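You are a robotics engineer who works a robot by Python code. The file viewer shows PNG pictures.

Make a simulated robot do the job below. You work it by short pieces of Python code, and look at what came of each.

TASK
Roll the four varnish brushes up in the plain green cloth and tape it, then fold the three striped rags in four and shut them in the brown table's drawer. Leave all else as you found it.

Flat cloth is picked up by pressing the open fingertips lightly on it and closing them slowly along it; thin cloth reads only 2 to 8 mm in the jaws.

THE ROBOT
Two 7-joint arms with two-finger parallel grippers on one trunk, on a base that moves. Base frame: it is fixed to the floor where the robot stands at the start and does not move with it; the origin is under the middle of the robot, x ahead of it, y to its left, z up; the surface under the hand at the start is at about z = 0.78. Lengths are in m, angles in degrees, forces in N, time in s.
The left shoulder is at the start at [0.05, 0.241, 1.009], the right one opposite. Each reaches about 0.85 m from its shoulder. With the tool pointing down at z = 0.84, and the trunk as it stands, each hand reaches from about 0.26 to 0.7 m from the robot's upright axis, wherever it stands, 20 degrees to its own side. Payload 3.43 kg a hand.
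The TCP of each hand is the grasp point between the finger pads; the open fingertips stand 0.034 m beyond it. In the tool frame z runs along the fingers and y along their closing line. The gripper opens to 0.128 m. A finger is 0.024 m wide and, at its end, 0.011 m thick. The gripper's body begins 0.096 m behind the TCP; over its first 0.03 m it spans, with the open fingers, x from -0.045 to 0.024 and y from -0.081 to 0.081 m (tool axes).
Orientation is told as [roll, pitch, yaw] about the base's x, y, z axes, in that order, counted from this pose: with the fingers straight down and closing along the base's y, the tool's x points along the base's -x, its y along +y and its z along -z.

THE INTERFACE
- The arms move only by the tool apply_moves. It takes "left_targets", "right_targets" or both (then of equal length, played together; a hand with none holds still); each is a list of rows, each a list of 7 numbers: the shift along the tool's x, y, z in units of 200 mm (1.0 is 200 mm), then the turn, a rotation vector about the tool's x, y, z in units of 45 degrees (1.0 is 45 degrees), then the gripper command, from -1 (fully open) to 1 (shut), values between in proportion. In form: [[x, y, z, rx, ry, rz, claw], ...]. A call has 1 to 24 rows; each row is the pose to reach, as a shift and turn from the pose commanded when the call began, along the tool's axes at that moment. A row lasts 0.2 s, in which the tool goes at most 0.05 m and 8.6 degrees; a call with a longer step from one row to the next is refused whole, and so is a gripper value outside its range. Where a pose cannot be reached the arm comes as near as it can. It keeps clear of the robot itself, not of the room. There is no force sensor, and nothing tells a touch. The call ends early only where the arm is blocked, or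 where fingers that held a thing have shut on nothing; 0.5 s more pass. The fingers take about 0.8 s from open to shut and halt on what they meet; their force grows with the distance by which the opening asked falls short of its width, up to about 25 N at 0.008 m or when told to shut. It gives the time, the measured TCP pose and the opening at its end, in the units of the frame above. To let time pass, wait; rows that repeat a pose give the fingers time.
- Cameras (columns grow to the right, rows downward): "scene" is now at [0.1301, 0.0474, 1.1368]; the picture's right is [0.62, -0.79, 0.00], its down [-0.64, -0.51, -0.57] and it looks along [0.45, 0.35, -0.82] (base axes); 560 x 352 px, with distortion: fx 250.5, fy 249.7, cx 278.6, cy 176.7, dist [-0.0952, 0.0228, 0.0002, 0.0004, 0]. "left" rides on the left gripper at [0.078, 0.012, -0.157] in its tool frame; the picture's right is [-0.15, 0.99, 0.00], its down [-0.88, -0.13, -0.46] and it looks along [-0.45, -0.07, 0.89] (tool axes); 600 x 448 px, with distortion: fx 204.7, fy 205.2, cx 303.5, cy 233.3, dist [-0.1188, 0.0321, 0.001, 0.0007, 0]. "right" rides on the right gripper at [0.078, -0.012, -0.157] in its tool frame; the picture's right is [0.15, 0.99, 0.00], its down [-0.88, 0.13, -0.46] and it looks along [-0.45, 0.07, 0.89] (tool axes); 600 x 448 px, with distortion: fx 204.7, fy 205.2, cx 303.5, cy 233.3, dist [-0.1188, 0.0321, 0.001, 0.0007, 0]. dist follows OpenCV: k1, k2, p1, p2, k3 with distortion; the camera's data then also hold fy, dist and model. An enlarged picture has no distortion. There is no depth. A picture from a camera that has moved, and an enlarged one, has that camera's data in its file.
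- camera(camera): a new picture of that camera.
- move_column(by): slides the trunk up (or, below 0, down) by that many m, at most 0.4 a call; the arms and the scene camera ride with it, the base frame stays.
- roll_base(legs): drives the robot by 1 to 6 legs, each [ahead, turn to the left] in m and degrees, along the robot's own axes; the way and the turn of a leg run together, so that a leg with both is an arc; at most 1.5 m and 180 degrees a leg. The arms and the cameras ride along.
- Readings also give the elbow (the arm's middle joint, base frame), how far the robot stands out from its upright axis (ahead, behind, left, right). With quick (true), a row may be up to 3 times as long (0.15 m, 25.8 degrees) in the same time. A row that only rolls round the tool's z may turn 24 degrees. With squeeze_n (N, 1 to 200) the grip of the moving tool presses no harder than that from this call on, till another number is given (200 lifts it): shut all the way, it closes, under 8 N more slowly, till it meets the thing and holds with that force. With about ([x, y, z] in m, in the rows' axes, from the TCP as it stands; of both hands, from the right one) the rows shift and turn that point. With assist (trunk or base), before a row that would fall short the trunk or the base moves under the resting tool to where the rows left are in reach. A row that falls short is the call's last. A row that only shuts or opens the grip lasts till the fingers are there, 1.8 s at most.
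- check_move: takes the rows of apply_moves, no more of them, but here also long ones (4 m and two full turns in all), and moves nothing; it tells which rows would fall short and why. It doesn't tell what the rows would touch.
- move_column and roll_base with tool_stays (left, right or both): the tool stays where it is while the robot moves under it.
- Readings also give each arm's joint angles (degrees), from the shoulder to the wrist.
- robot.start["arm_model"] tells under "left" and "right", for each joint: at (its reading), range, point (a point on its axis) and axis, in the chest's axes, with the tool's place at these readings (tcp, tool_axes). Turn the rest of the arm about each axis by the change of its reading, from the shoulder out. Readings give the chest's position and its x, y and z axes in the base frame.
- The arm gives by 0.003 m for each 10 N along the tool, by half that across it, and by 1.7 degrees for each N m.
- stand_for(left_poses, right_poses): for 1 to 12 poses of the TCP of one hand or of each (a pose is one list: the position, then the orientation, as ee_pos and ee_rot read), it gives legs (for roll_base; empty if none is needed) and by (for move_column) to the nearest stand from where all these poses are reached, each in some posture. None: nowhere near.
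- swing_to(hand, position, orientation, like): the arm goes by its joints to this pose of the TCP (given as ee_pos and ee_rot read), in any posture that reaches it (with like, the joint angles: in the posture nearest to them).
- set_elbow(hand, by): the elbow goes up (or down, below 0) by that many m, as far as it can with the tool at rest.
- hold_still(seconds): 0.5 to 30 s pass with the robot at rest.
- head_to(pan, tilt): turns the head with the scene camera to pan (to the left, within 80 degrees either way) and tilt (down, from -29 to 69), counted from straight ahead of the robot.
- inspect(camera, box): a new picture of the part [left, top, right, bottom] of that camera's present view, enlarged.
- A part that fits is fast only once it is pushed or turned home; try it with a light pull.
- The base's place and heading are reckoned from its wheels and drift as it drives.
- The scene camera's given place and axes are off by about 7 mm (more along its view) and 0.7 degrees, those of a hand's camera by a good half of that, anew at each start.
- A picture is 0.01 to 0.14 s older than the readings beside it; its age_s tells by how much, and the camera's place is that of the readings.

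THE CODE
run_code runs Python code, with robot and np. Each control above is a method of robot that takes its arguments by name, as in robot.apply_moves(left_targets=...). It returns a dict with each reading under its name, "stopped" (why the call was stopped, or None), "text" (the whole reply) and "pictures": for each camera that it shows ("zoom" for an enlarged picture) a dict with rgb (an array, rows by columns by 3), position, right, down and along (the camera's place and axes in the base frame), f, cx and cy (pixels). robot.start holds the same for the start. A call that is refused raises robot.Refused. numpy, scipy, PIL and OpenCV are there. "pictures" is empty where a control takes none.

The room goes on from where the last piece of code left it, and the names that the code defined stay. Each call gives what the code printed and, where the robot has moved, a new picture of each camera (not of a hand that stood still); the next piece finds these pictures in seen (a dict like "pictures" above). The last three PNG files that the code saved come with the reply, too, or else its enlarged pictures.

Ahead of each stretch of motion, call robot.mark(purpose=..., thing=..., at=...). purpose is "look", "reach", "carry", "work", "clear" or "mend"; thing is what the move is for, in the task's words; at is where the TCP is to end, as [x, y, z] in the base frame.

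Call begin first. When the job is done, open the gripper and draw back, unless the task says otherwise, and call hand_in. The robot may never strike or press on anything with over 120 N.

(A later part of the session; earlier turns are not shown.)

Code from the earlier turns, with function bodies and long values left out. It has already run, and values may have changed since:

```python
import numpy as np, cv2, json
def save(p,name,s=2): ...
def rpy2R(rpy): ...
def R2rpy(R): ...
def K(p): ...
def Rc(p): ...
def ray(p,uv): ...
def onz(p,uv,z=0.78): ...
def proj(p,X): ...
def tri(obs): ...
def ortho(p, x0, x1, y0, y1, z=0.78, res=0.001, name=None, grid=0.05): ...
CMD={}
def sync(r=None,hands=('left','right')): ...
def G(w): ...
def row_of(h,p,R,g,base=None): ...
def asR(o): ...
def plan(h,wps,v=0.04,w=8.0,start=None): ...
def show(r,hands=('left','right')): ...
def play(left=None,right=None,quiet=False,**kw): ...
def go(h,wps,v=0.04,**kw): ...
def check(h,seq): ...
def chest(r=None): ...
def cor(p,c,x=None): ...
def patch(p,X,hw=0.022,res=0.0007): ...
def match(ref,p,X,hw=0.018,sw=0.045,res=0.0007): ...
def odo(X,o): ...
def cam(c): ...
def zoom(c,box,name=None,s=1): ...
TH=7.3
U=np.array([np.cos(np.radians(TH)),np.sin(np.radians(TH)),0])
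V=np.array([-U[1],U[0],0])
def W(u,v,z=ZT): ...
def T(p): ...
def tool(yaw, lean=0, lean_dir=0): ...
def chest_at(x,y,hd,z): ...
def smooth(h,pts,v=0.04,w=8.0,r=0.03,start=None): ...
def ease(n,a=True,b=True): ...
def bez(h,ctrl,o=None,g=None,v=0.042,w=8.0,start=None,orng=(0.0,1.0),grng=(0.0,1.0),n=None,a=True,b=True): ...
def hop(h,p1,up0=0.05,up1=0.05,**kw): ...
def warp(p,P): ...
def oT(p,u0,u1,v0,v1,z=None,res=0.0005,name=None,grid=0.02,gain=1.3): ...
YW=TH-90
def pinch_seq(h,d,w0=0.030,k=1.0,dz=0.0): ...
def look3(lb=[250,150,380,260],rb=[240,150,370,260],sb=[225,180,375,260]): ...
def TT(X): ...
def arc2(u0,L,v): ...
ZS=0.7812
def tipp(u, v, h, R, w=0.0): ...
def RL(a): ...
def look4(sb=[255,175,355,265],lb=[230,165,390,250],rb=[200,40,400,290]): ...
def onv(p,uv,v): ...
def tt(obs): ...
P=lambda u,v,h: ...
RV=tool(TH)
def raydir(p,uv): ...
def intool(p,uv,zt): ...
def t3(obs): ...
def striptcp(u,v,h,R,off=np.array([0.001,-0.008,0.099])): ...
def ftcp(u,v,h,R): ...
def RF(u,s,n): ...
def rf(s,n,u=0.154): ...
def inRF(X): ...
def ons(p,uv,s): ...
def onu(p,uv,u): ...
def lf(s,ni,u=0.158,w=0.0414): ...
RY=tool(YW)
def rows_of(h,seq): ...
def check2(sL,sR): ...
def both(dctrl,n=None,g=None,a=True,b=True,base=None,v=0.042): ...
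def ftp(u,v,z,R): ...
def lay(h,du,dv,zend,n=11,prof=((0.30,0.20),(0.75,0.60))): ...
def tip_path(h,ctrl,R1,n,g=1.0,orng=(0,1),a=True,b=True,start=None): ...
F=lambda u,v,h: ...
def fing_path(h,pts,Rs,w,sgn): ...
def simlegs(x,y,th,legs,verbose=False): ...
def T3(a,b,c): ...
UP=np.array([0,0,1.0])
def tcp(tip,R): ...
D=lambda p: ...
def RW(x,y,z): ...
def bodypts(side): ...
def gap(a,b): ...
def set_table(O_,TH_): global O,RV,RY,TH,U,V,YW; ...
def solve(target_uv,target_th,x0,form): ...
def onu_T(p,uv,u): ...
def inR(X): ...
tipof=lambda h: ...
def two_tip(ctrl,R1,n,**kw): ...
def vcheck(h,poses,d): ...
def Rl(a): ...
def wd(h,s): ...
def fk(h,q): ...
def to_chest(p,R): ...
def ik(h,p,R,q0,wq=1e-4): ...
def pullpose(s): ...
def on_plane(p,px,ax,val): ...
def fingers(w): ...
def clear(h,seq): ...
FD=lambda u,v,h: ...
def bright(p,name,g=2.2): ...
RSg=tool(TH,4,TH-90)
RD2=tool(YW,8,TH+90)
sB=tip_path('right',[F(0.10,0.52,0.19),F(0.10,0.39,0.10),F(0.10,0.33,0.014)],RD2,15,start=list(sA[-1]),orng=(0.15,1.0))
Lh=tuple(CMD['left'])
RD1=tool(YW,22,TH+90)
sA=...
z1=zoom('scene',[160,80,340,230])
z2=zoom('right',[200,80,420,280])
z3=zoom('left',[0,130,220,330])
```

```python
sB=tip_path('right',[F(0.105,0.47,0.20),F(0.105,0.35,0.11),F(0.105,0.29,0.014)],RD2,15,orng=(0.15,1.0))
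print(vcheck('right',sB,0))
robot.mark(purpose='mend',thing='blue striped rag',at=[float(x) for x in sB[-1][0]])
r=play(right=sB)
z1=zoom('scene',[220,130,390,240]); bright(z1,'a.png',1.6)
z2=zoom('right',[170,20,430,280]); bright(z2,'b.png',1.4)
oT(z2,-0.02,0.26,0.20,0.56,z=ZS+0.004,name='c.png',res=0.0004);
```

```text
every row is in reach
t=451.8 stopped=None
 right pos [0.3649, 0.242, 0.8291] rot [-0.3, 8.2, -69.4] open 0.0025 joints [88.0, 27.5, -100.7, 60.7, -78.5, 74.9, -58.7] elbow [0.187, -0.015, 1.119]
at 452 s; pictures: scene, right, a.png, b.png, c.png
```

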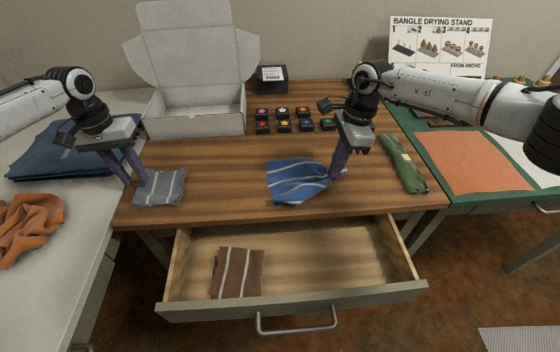

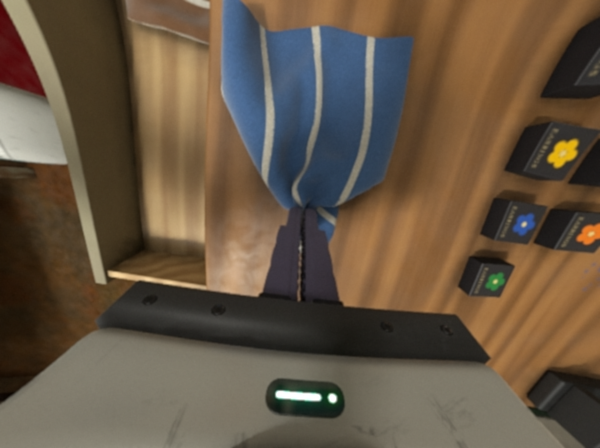

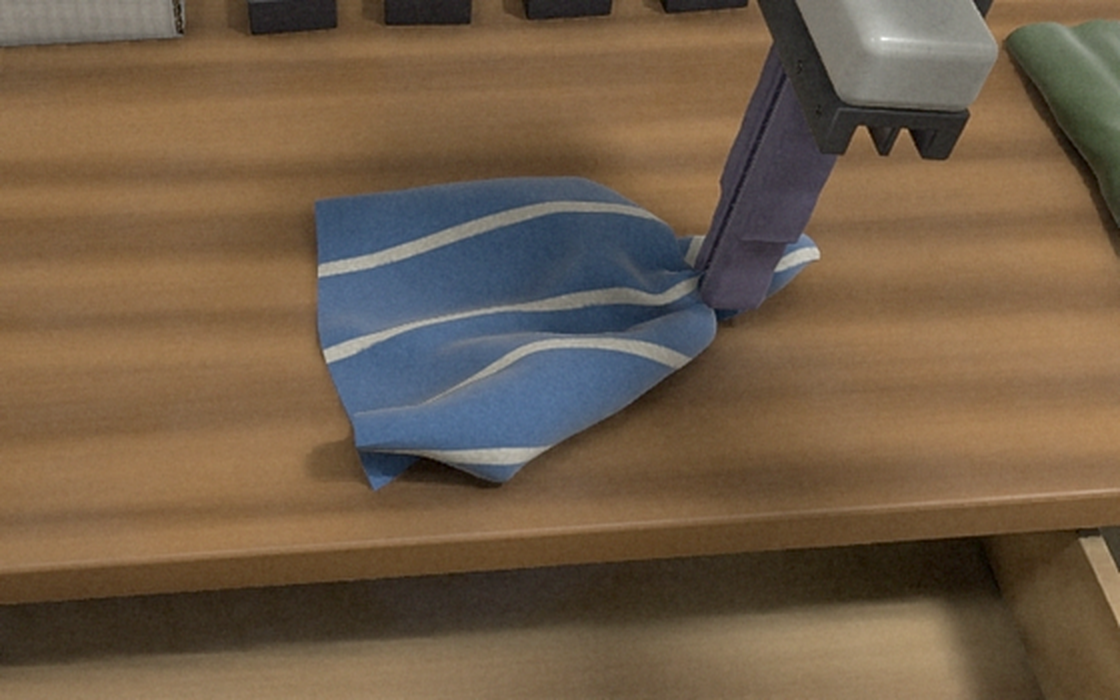

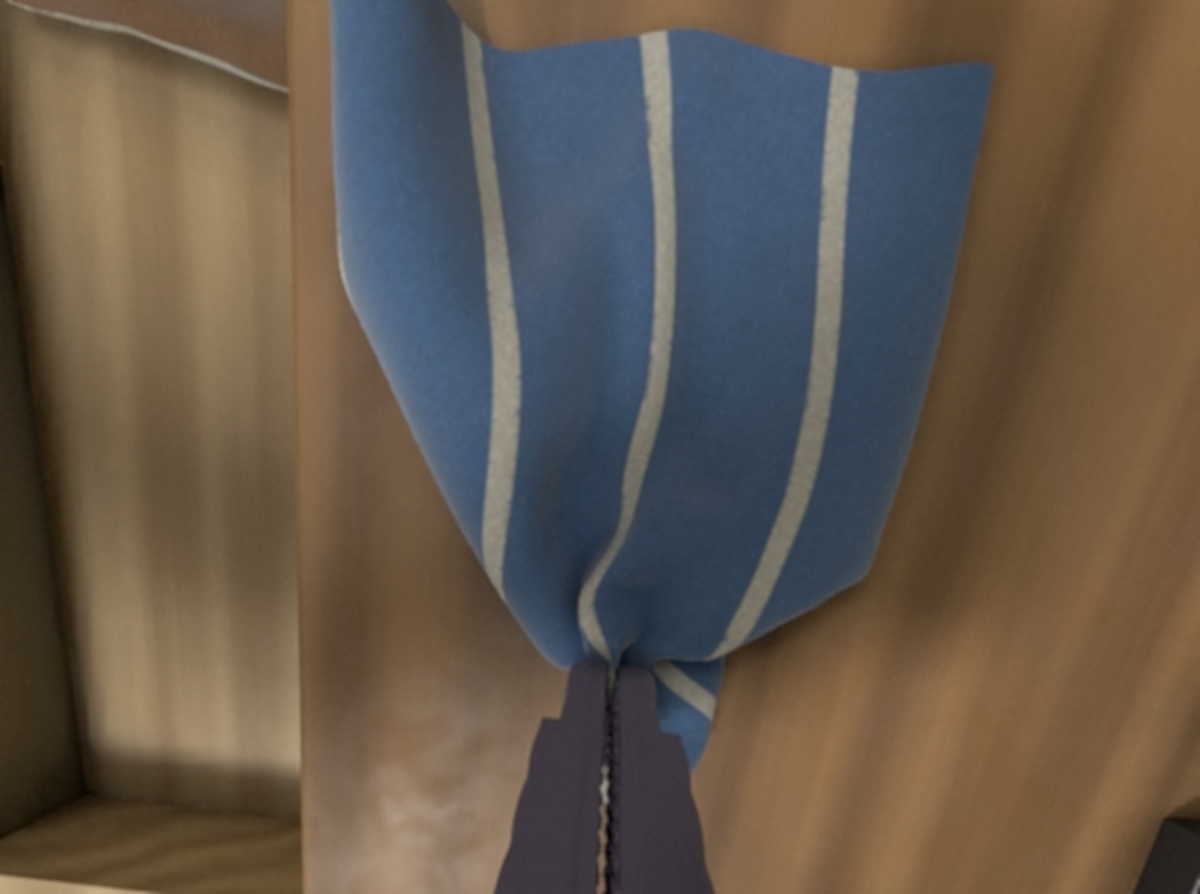

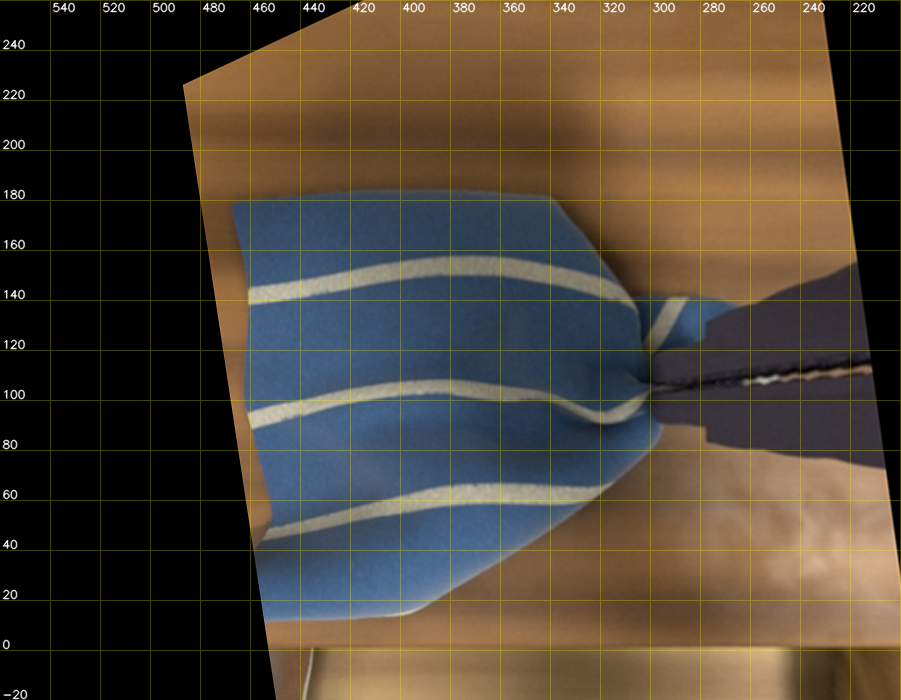

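```python
w0=0.040
qL=ftp(0.110,0.8105-w0/2,0.8143,RSg)
robot.mark(purpose='reach',thing='grey striped rag',at=[float(x) for x in qL])
r=play(left=bez('left',[qL+0.015*UP,qL],g=G(w0),grng=(0,0.5),n=5),quiet=True)
print(np.round(T(r['left_ee_pos']),4), np.round(T(qL),4))
r=play(left=pinch_seq('left',-V,w0,k=0.9))
zl=zoom('left',[200,130,400,280],'a.png',2)
zs=zoom('scene',[115,150,200,215],'c.png',2)
```

```text
[0.1103 0.7928 0.8164] [0.11   0.7929 0.8142]
t=455.8 stopped=None
 left pos [0.1993, 0.704, 0.8174] rot [-3.8, -0.4, 20.5] open 0.0099 joints [82.5, 35.1, -91.7, 55.6, 91.9, -79.9, 20.0] elbow [-0.104, 0.699, 1.097]
at 456 s; pictures: scene, left, a.png, c.png
```

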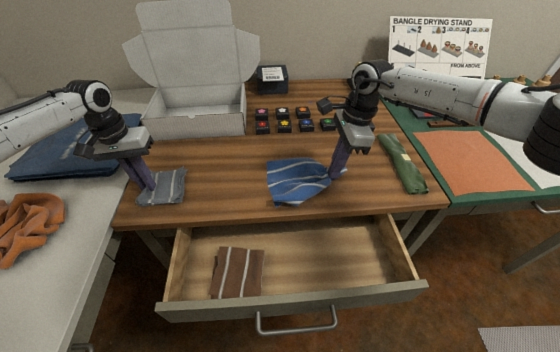

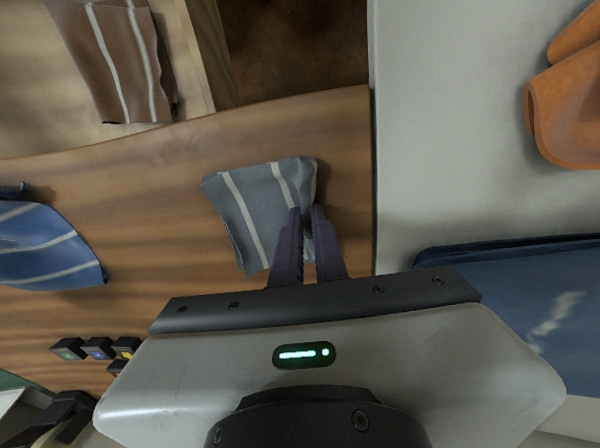

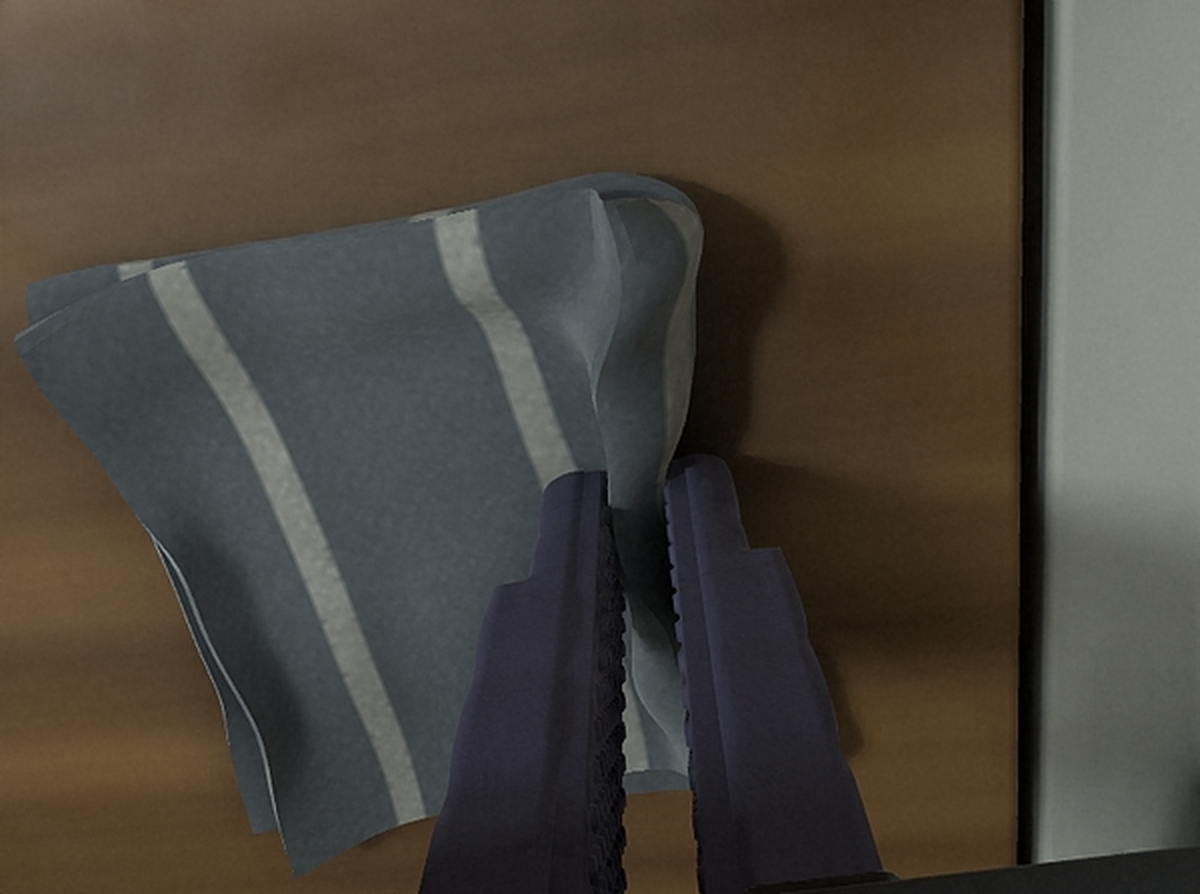

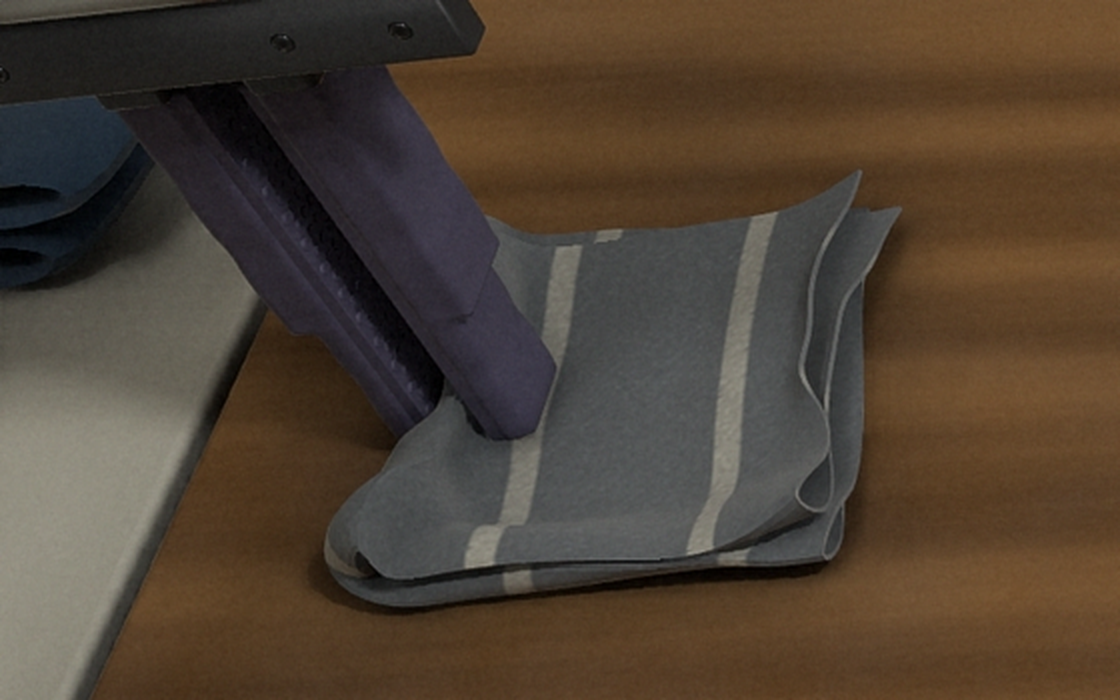

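```python
p_,R_,_=CMD['left']
rel=[(p_+V*0.9*(w_-0.008)/2+0.001*UP*(i+1),R_,G(w_)) for i,w_ in enumerate((0.018,0.028,0.038,0.042))]
RN=tool(YW,4,TH); w0=0.036
qL=ftp(0.044+w0/2,0.748,0.8143,RN)
sL=rel+bez('left',[rel[-1][0]+0.06*UP,qL+0.07*UP,qL+0.032*UP],o=RN,g=G(w0),start=list(rel[-1]),orng=(0.18,0.95),grng=(0.4,0.8))
print(len(sL),clear('left',sL),vcheck('left',sL+[(qL,RN,0)],0))
robot.mark(purpose='mend',thing='grey striped rag',at=[float(x) for x in qL])
r=play(left=sL)
zl=zoom('left',[220,120,440,290],'a.png',2)
oT(zl,0.0,0.20,0.66,0.86,z=ZS+0.005,name='b.png',res=0.00025)
zs=zoom('scene',[115,150,200,215],'c.png',2)
```

```text
23 {'slab': 0, 'wl': 75, 'white': 20} every row is in reach
t=460.7 stopped=None
 left pos [0.1616, 0.6595, 0.8462] rot [4.0, -0.2, -69.7] open 0.0357 joints [85.5, 44.3, -92.7, 82.5, 85.2, -80.5, -51.6] elbow [-0.144, 0.727, 1.115]
at 461 s; pictures: scene, left, a.png, b.png, c.png
```

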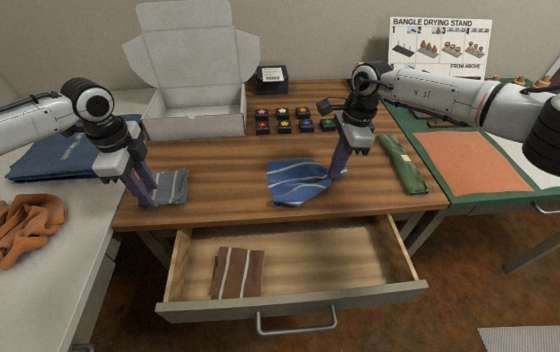

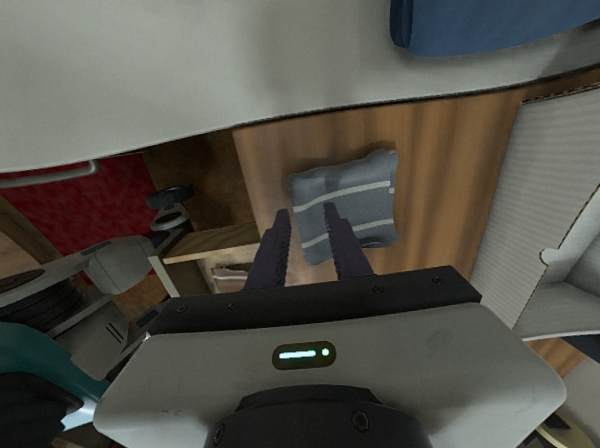

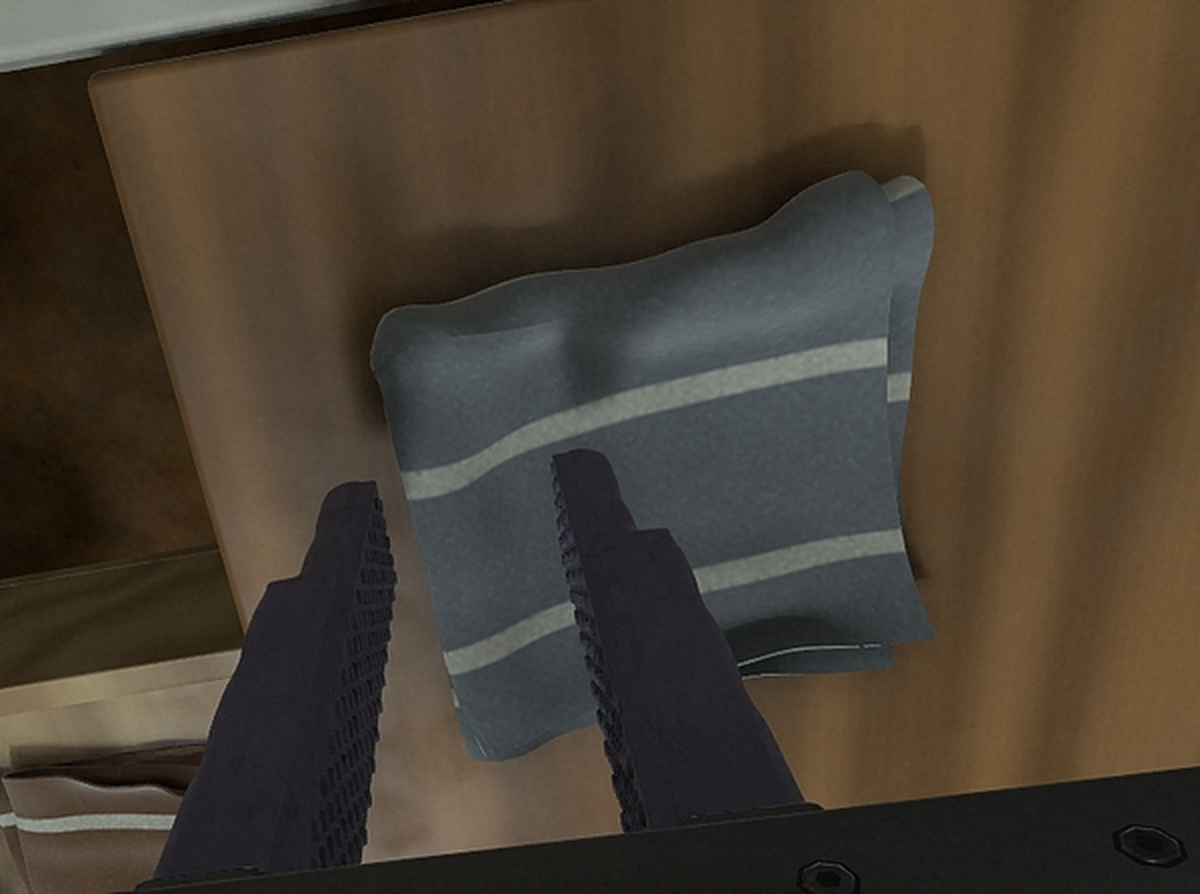

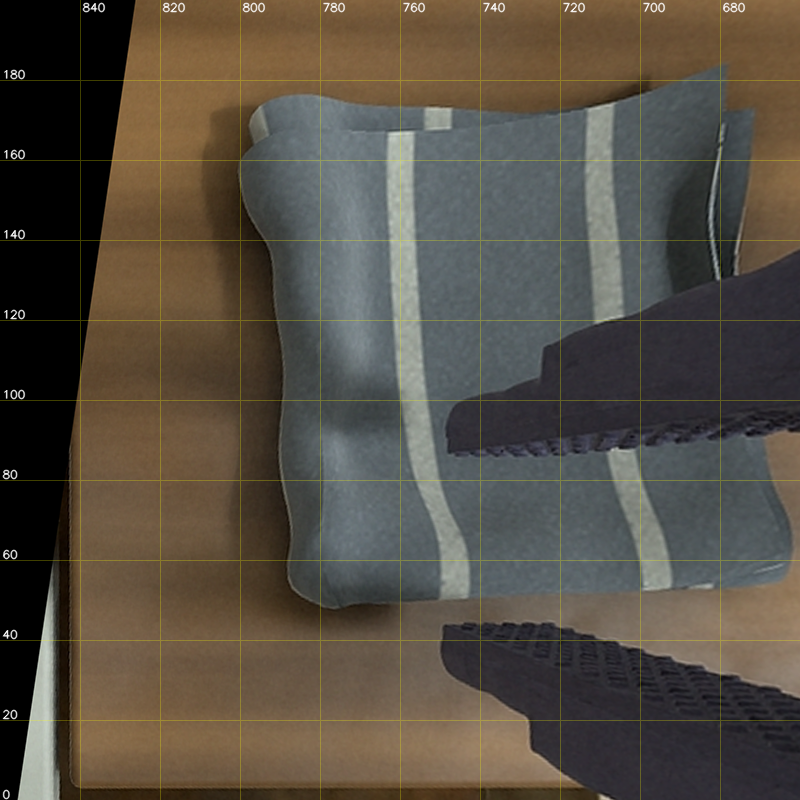

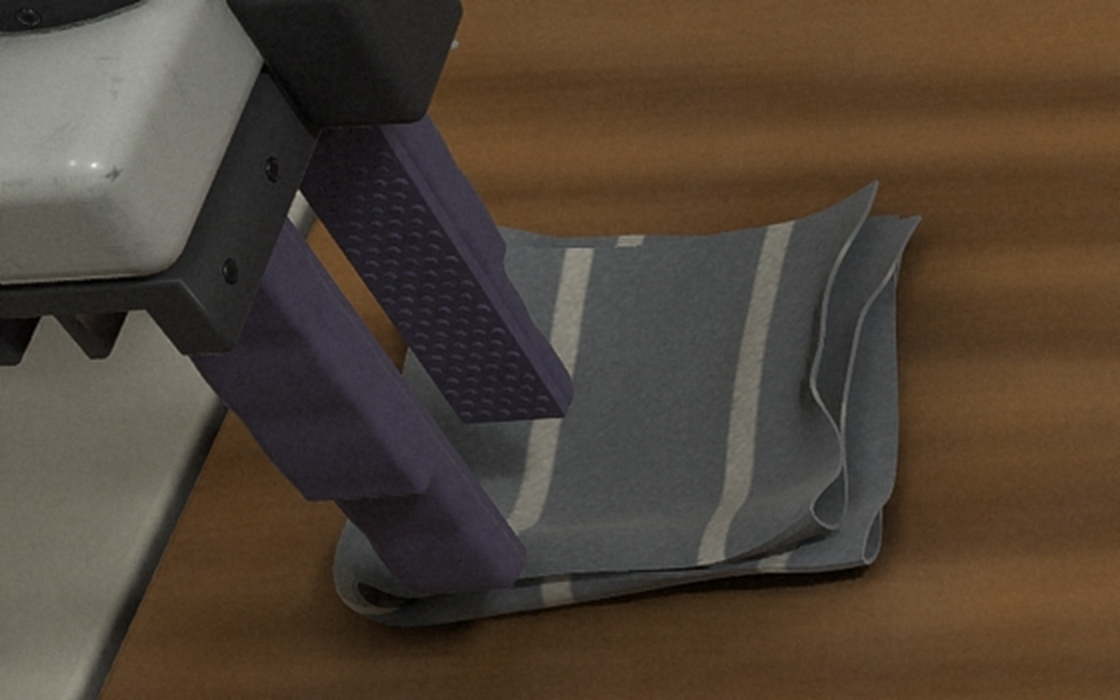

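```python
w0=0.038
qL=ftp(0.047+w0/2,0.735,0.8143,RN)
robot.mark(purpose='reach',thing='grey striped rag',at=[float(x) for x in qL])
r=play(left=bez('left',[qL+0.015*UP,qL],g=G(w0),grng=(0,0.5),n=5),quiet=True)
print(np.round(T(r['left_ee_pos']),4), np.round(T(qL),4))
r=play(left=pinch_seq('left',U,w0,k=0.9))
zl=zoom('left',[240,130,420,270],'a.png',2)
zs=zoom('scene',[120,150,205,215],'c.png',2)
```

```text
[0.0642 0.735  0.8164] [0.0636 0.735  0.8142]
t=464.9 stopped=None
 left pos [0.1847, 0.6536, 0.8171] rot [4.3, 0.0, -69.4] open 0.0032 joints [82.2, 39.0, -92.6, 75.5, 83.4, -77.8, -52.7] elbow [-0.121, 0.711, 1.099]
at 465 s; pictures: scene, left, a.png, c.png
```

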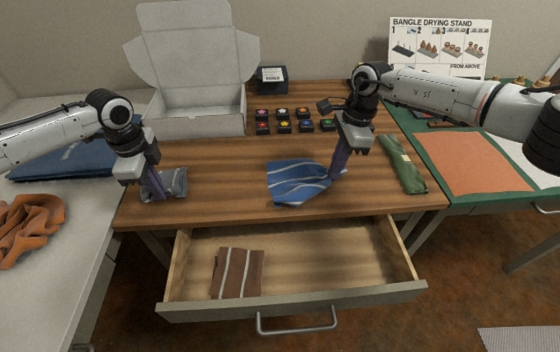

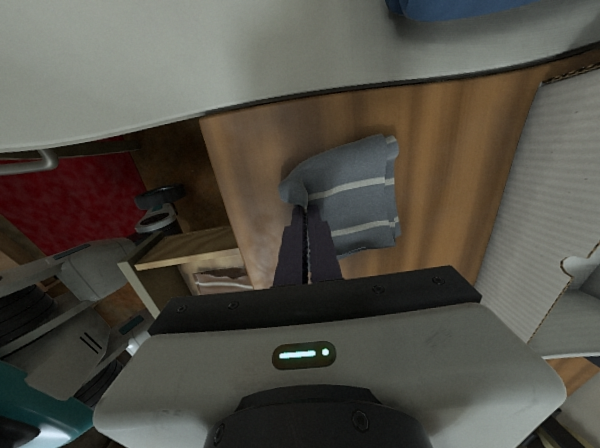

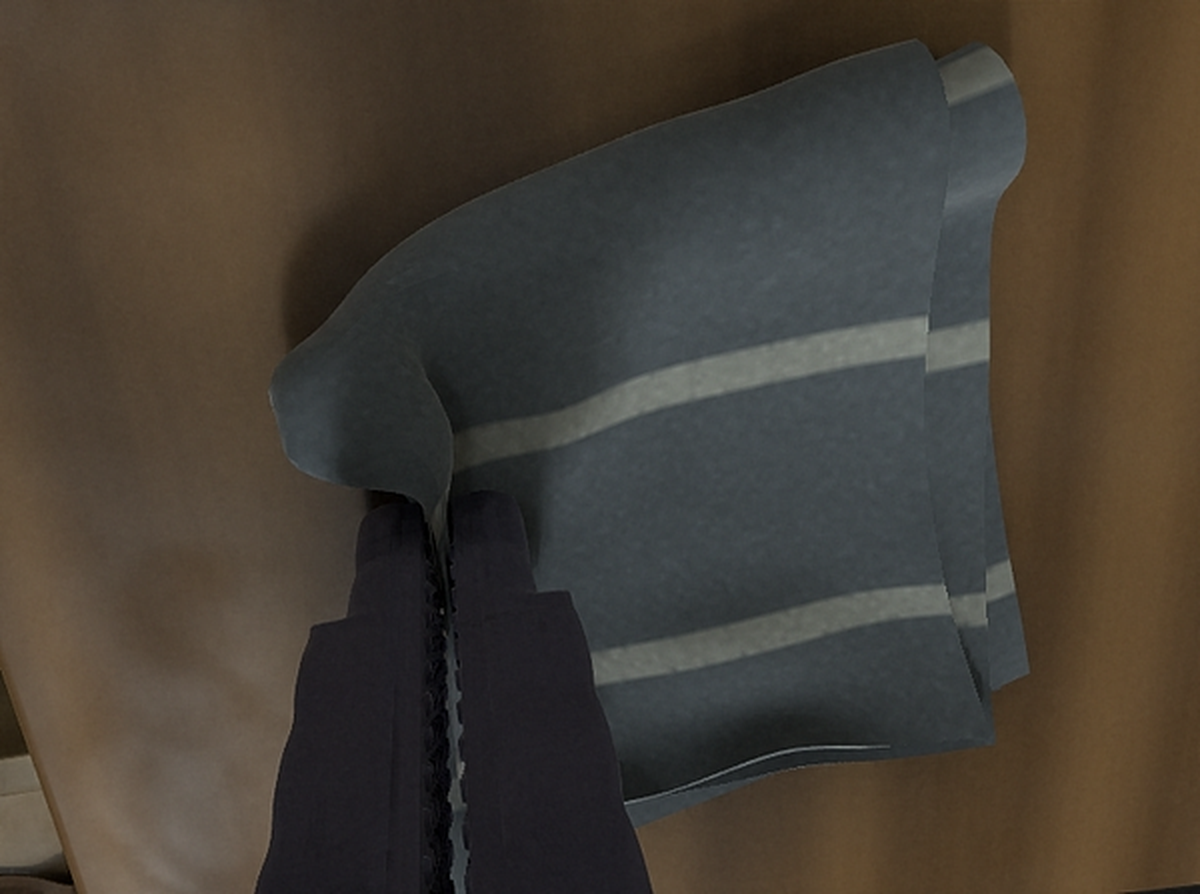

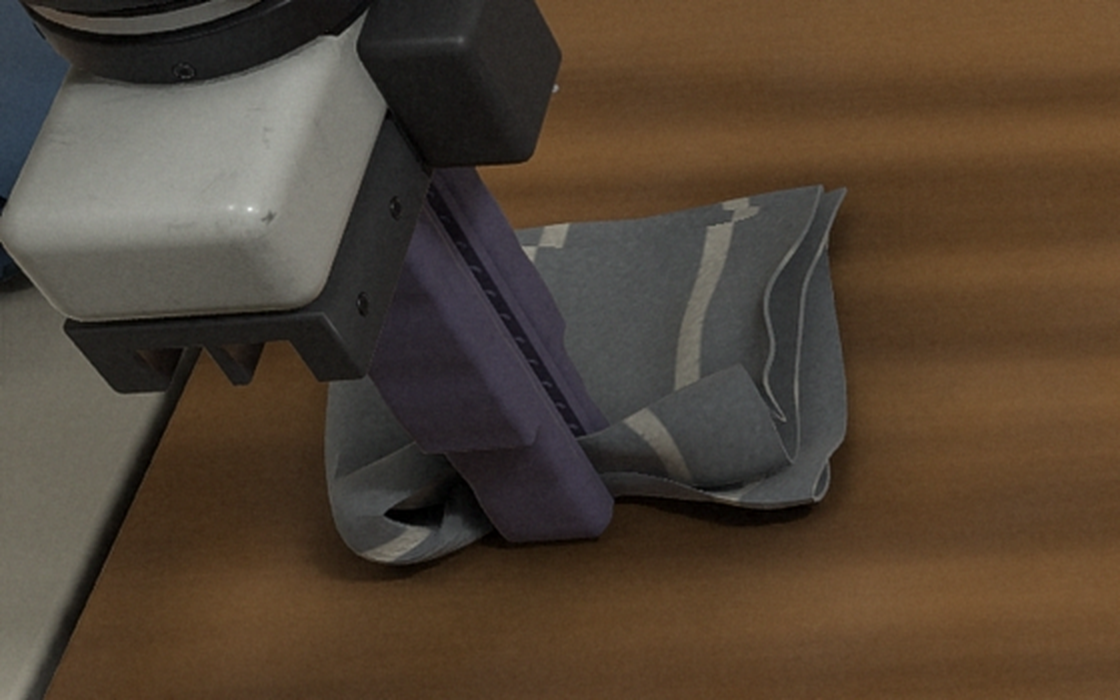

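```python
z1=zoom('scene',[135,180,190,212]); bright(z1,'a.png',1.9)
s1=tip_path('left',[F(0.084,0.735,0.04)],RY,4,b=False)
robot.mark(purpose='carry',thing='grey striped rag',at=[float(x) for x in tcp(FD(-0.087,0.45,0.014),RV)])
r=play(left=s1)
z2=zoom('scene',[125,160,200,212]); bright(z2,'b.png',1.9)
zl=zoom('left',[240,130,420,270],'c.png',2)
```

```text
t=466.7 stopped=None
 left pos [0.1884, 0.6564, 0.8551] rot [-0.1, -0.1, -69.8] open 0.0032 joints [87.2, 36.3, -92.9, 69.5, 89.6, -85.0, -57.1] elbow [-0.107, 0.703, 1.118]
at 467 s; pictures: scene, left, a.png, b.png, c.png
```

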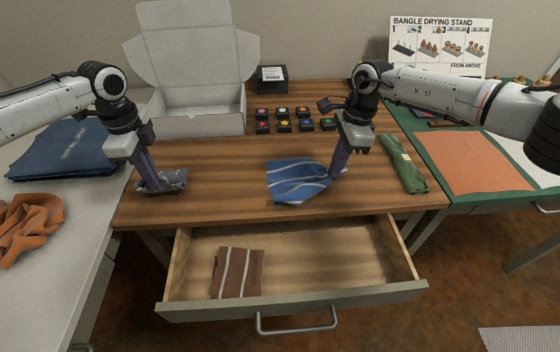

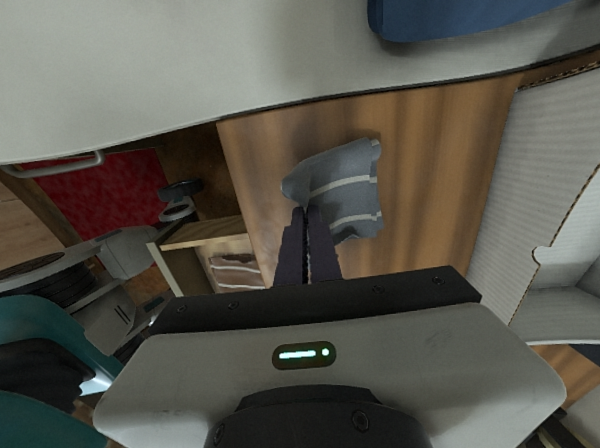

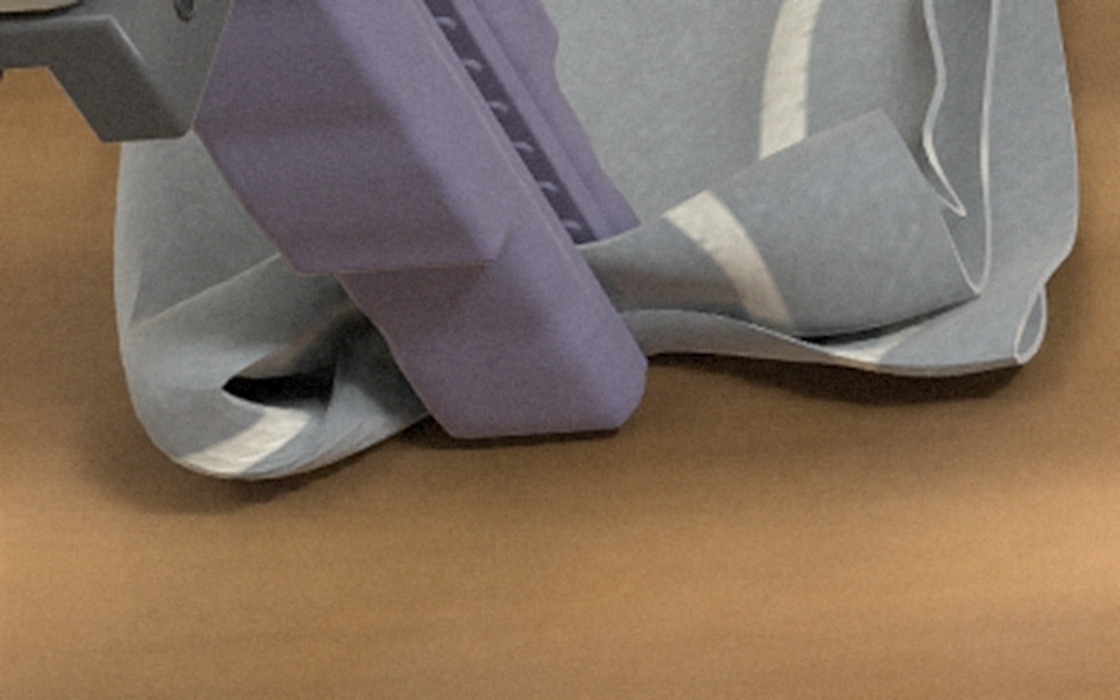

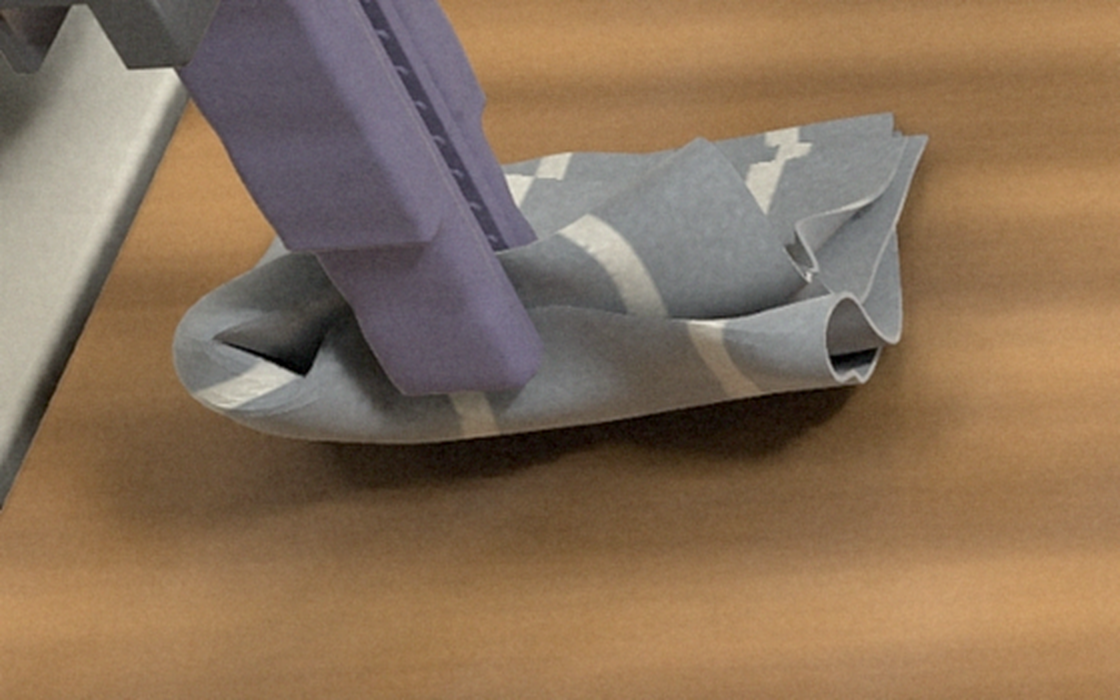

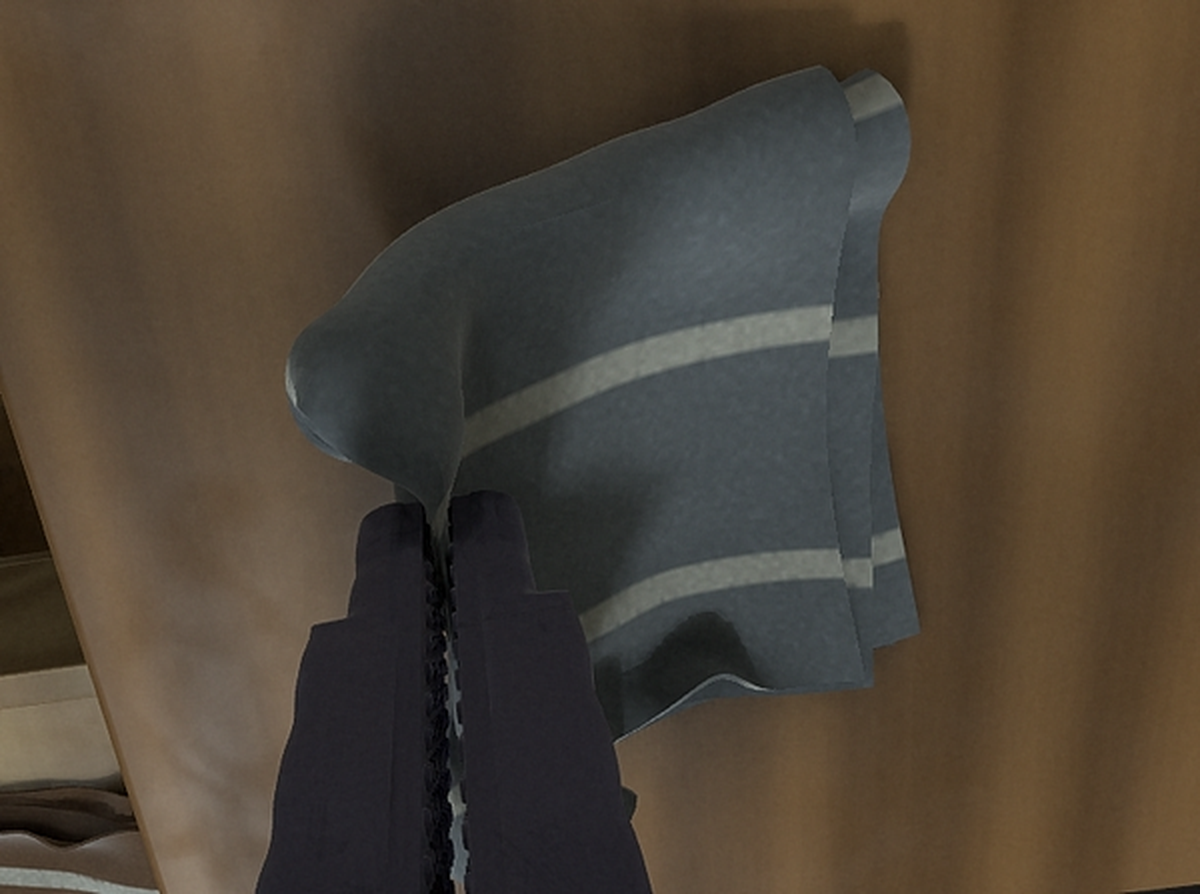

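```python
RG1=tool(TH-180,16,TH-90); RG2=tool(TH-180,25,TH-90)
sL=tip_path('left',[F(0.085,0.735,0.13),F(0.06,0.68,0.19),F(-0.07,0.50,0.17),F(-0.087,0.335,0.13),FD(-0.087,0.325,0.145)],RG1,20,orng=(0.12,0.85))
s2=tip_path('left',[FD(-0.087,0.335,0.118),FD(-0.087,0.385,0.10),FD(-0.087,0.425,0.065),FD(-0.087,0.445,0.014)],RG2,12,start=list(sL[-1]))
Rh=tuple(CMD['right'])
print(clear('left',sL),clear('left',s2),[int(1e3*gap(a,Rh)) for a in sL+s2])
for s in sL: print(np.round(T(s[0]+0.034*s[1][:,2])-[0,0,ZS],3),end=' ')
tx=vcheck('left',sL[1::2]+s2[1::2],0); print(tx)
```

```text
{'slab': 55} {'slab': 59, 'front': 36, 'floor': 9} [325, 320, 308, 285, 257, 228, 200, 175, 155, 143, 134, 118, 103, 99, 104, 79, 64, 60, 58, 54, 58, 62, 65, 73, 85, 100, 115, 128, 141, 155, 165, 170]
[0.084 0.734 0.055] [0.082 0.729 0.08 ] [0.075 0.716 0.106] [0.064 0.697 0.126] [0.051 0.673 0.139] [0.037 0.648 0.148] [0.023 0.622 0.153] [0.009 0.595 0.155] [-0.004  0.568  0.155] [-0.017  0.541  0.154] [-0.029  0.513  0.15 ] [-0.04   0.486  0.145] [-0.051  0.459  0.139] [-0.061  0.432  0.13 ] [-0.069  0.405  0.119] [-0.077  0.379  0.105] [-0.082  0.356  0.088] [-0.086  0.336  0.065] [-0.087  0.327  0.045] [-0.087  0.325  0.033] every row is in reach
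at 467 s; pictures: scene
```

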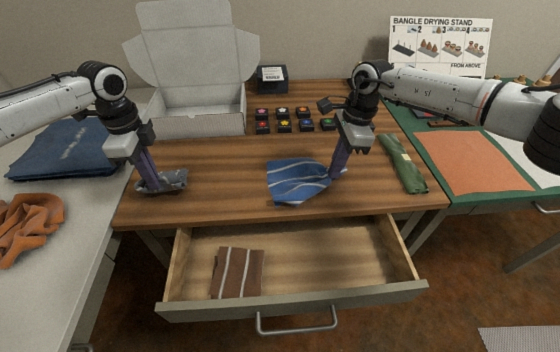

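```python
sL=tip_path('left',[F(0.085,0.735,0.14),F(0.02,0.72,0.21),F(-0.11,0.60,0.17),F(-0.087,0.335,0.14),FD(-0.087,0.325,0.145)],RG1,20,orng=(0.12,0.85))
for s in sL: print(np.round(T(s[0]+0.034*s[1][:,2])-[0,0,ZS],3),end=' ')
tx=vcheck('left',sL,0); print(tx,clear('left',sL),min(int(1e3*gap(a,Rh)) for a in sL))
if tx.startswith('every'):
    r=play(left=sL)
    z1=zoom('scene',[250,205,370,305]); bright(z1,'a.png',1.9)
    z2=zoom('left',[220,110,420,270]); bright(z2,'b.png',1.9)
```

```text
[0.083 0.735 0.056] [0.079 0.733 0.082] [0.068 0.727 0.111] [0.051 0.715 0.134] [0.031 0.697 0.151] [0.011 0.674 0.16 ] [-0.008  0.649  0.164] [-0.024  0.622  0.165] [-0.038  0.594  0.163] [-0.05   0.565  0.16 ] [-0.06   0.535  0.154] [-0.068  0.505  0.148] [-0.075  0.476  0.139] [-0.08   0.446  0.13 ] [-0.084  0.417  0.118] [-0.087  0.388  0.105] [-0.088  0.362  0.088] [-0.088  0.339  0.066] [-0.087  0.328  0.045] [-0.087  0.325  0.033] every row is in reach {'slab': 55} 54
t=471.6 stopped=None
 left pos [0.1674, 0.2208, 0.8464] rot [16.1, 0.1, -159.6] open 0.0030 joints [82.5, 0.4, -91.8, 86.0, 83.8, -71.5, -94.5] elbow [0.001, 0.546, 1.088]
at 472 s; pictures: scene, left, a.png, b.png
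```

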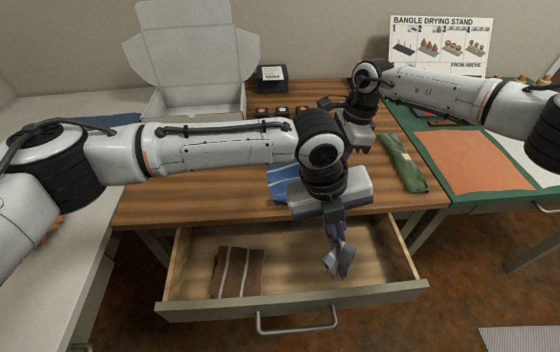

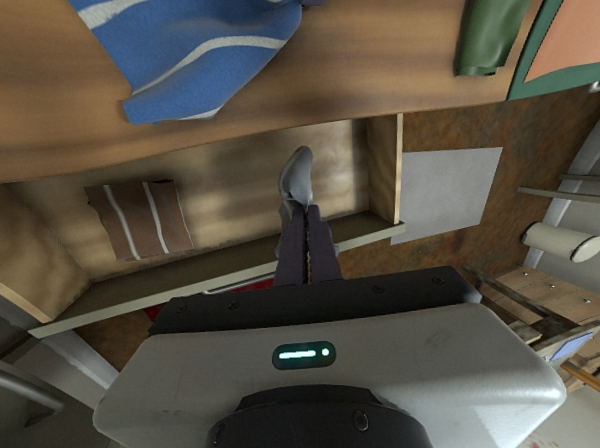

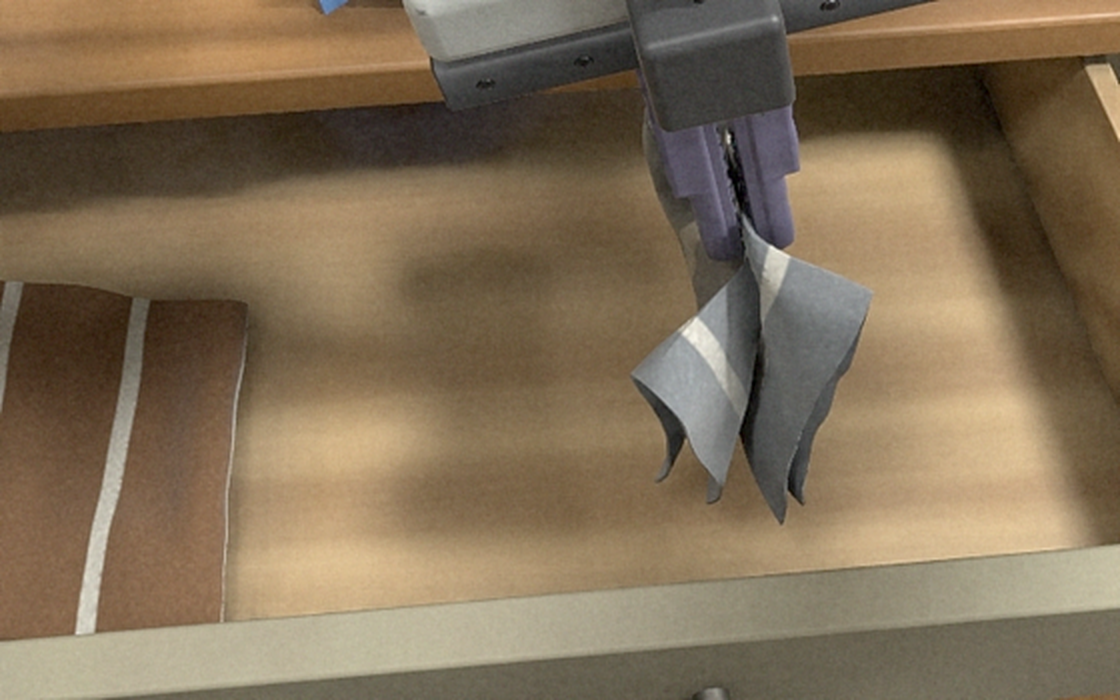

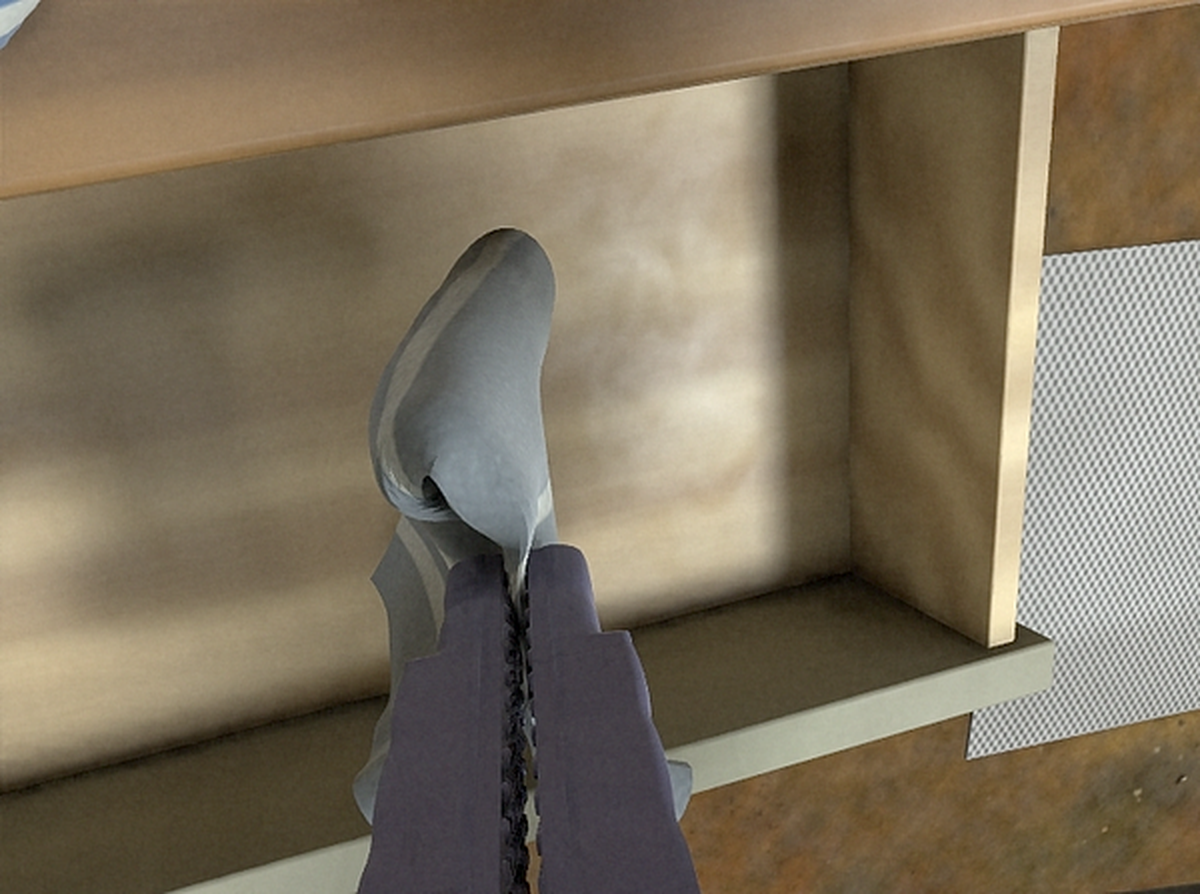

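```python
s2=tip_path('left',[FD(-0.100,0.332,0.118),FD(-0.092,0.385,0.10),FD(-0.070,0.428,0.062),FD(-0.063,0.446,0.014)],RG2,13)
print(clear('left',s2),min(int(1e3*gap(a,Rh)) for a in s2),vcheck('left',s2,0))
robot.mark(purpose='carry',thing='grey striped rag',at=[float(x) for x in s2[-1][0]])
r=play(left=s2)
z1=zoom('scene',[240,205,360,305]); bright(z1,'a.png',1.9)
z2=zoom('left',[220,110,420,290]); bright(z2,'b.png',1.9)
```

```text
{'slab': 35, 'front': 59, 'floor': 9} 58 every row is in reach
t=474.9 stopped=None
 left pos [0.1464, 0.3474, 0.7142] rot [24.9, -0.1, -159.7] open 0.0030 joints [67.1, 24.6, -97.4, 91.8, 77.8, -51.2, -113.3] elbow [-0.083, 0.652, 1.016]
at 475 s; pictures: scene, left, a.png, b.png
```

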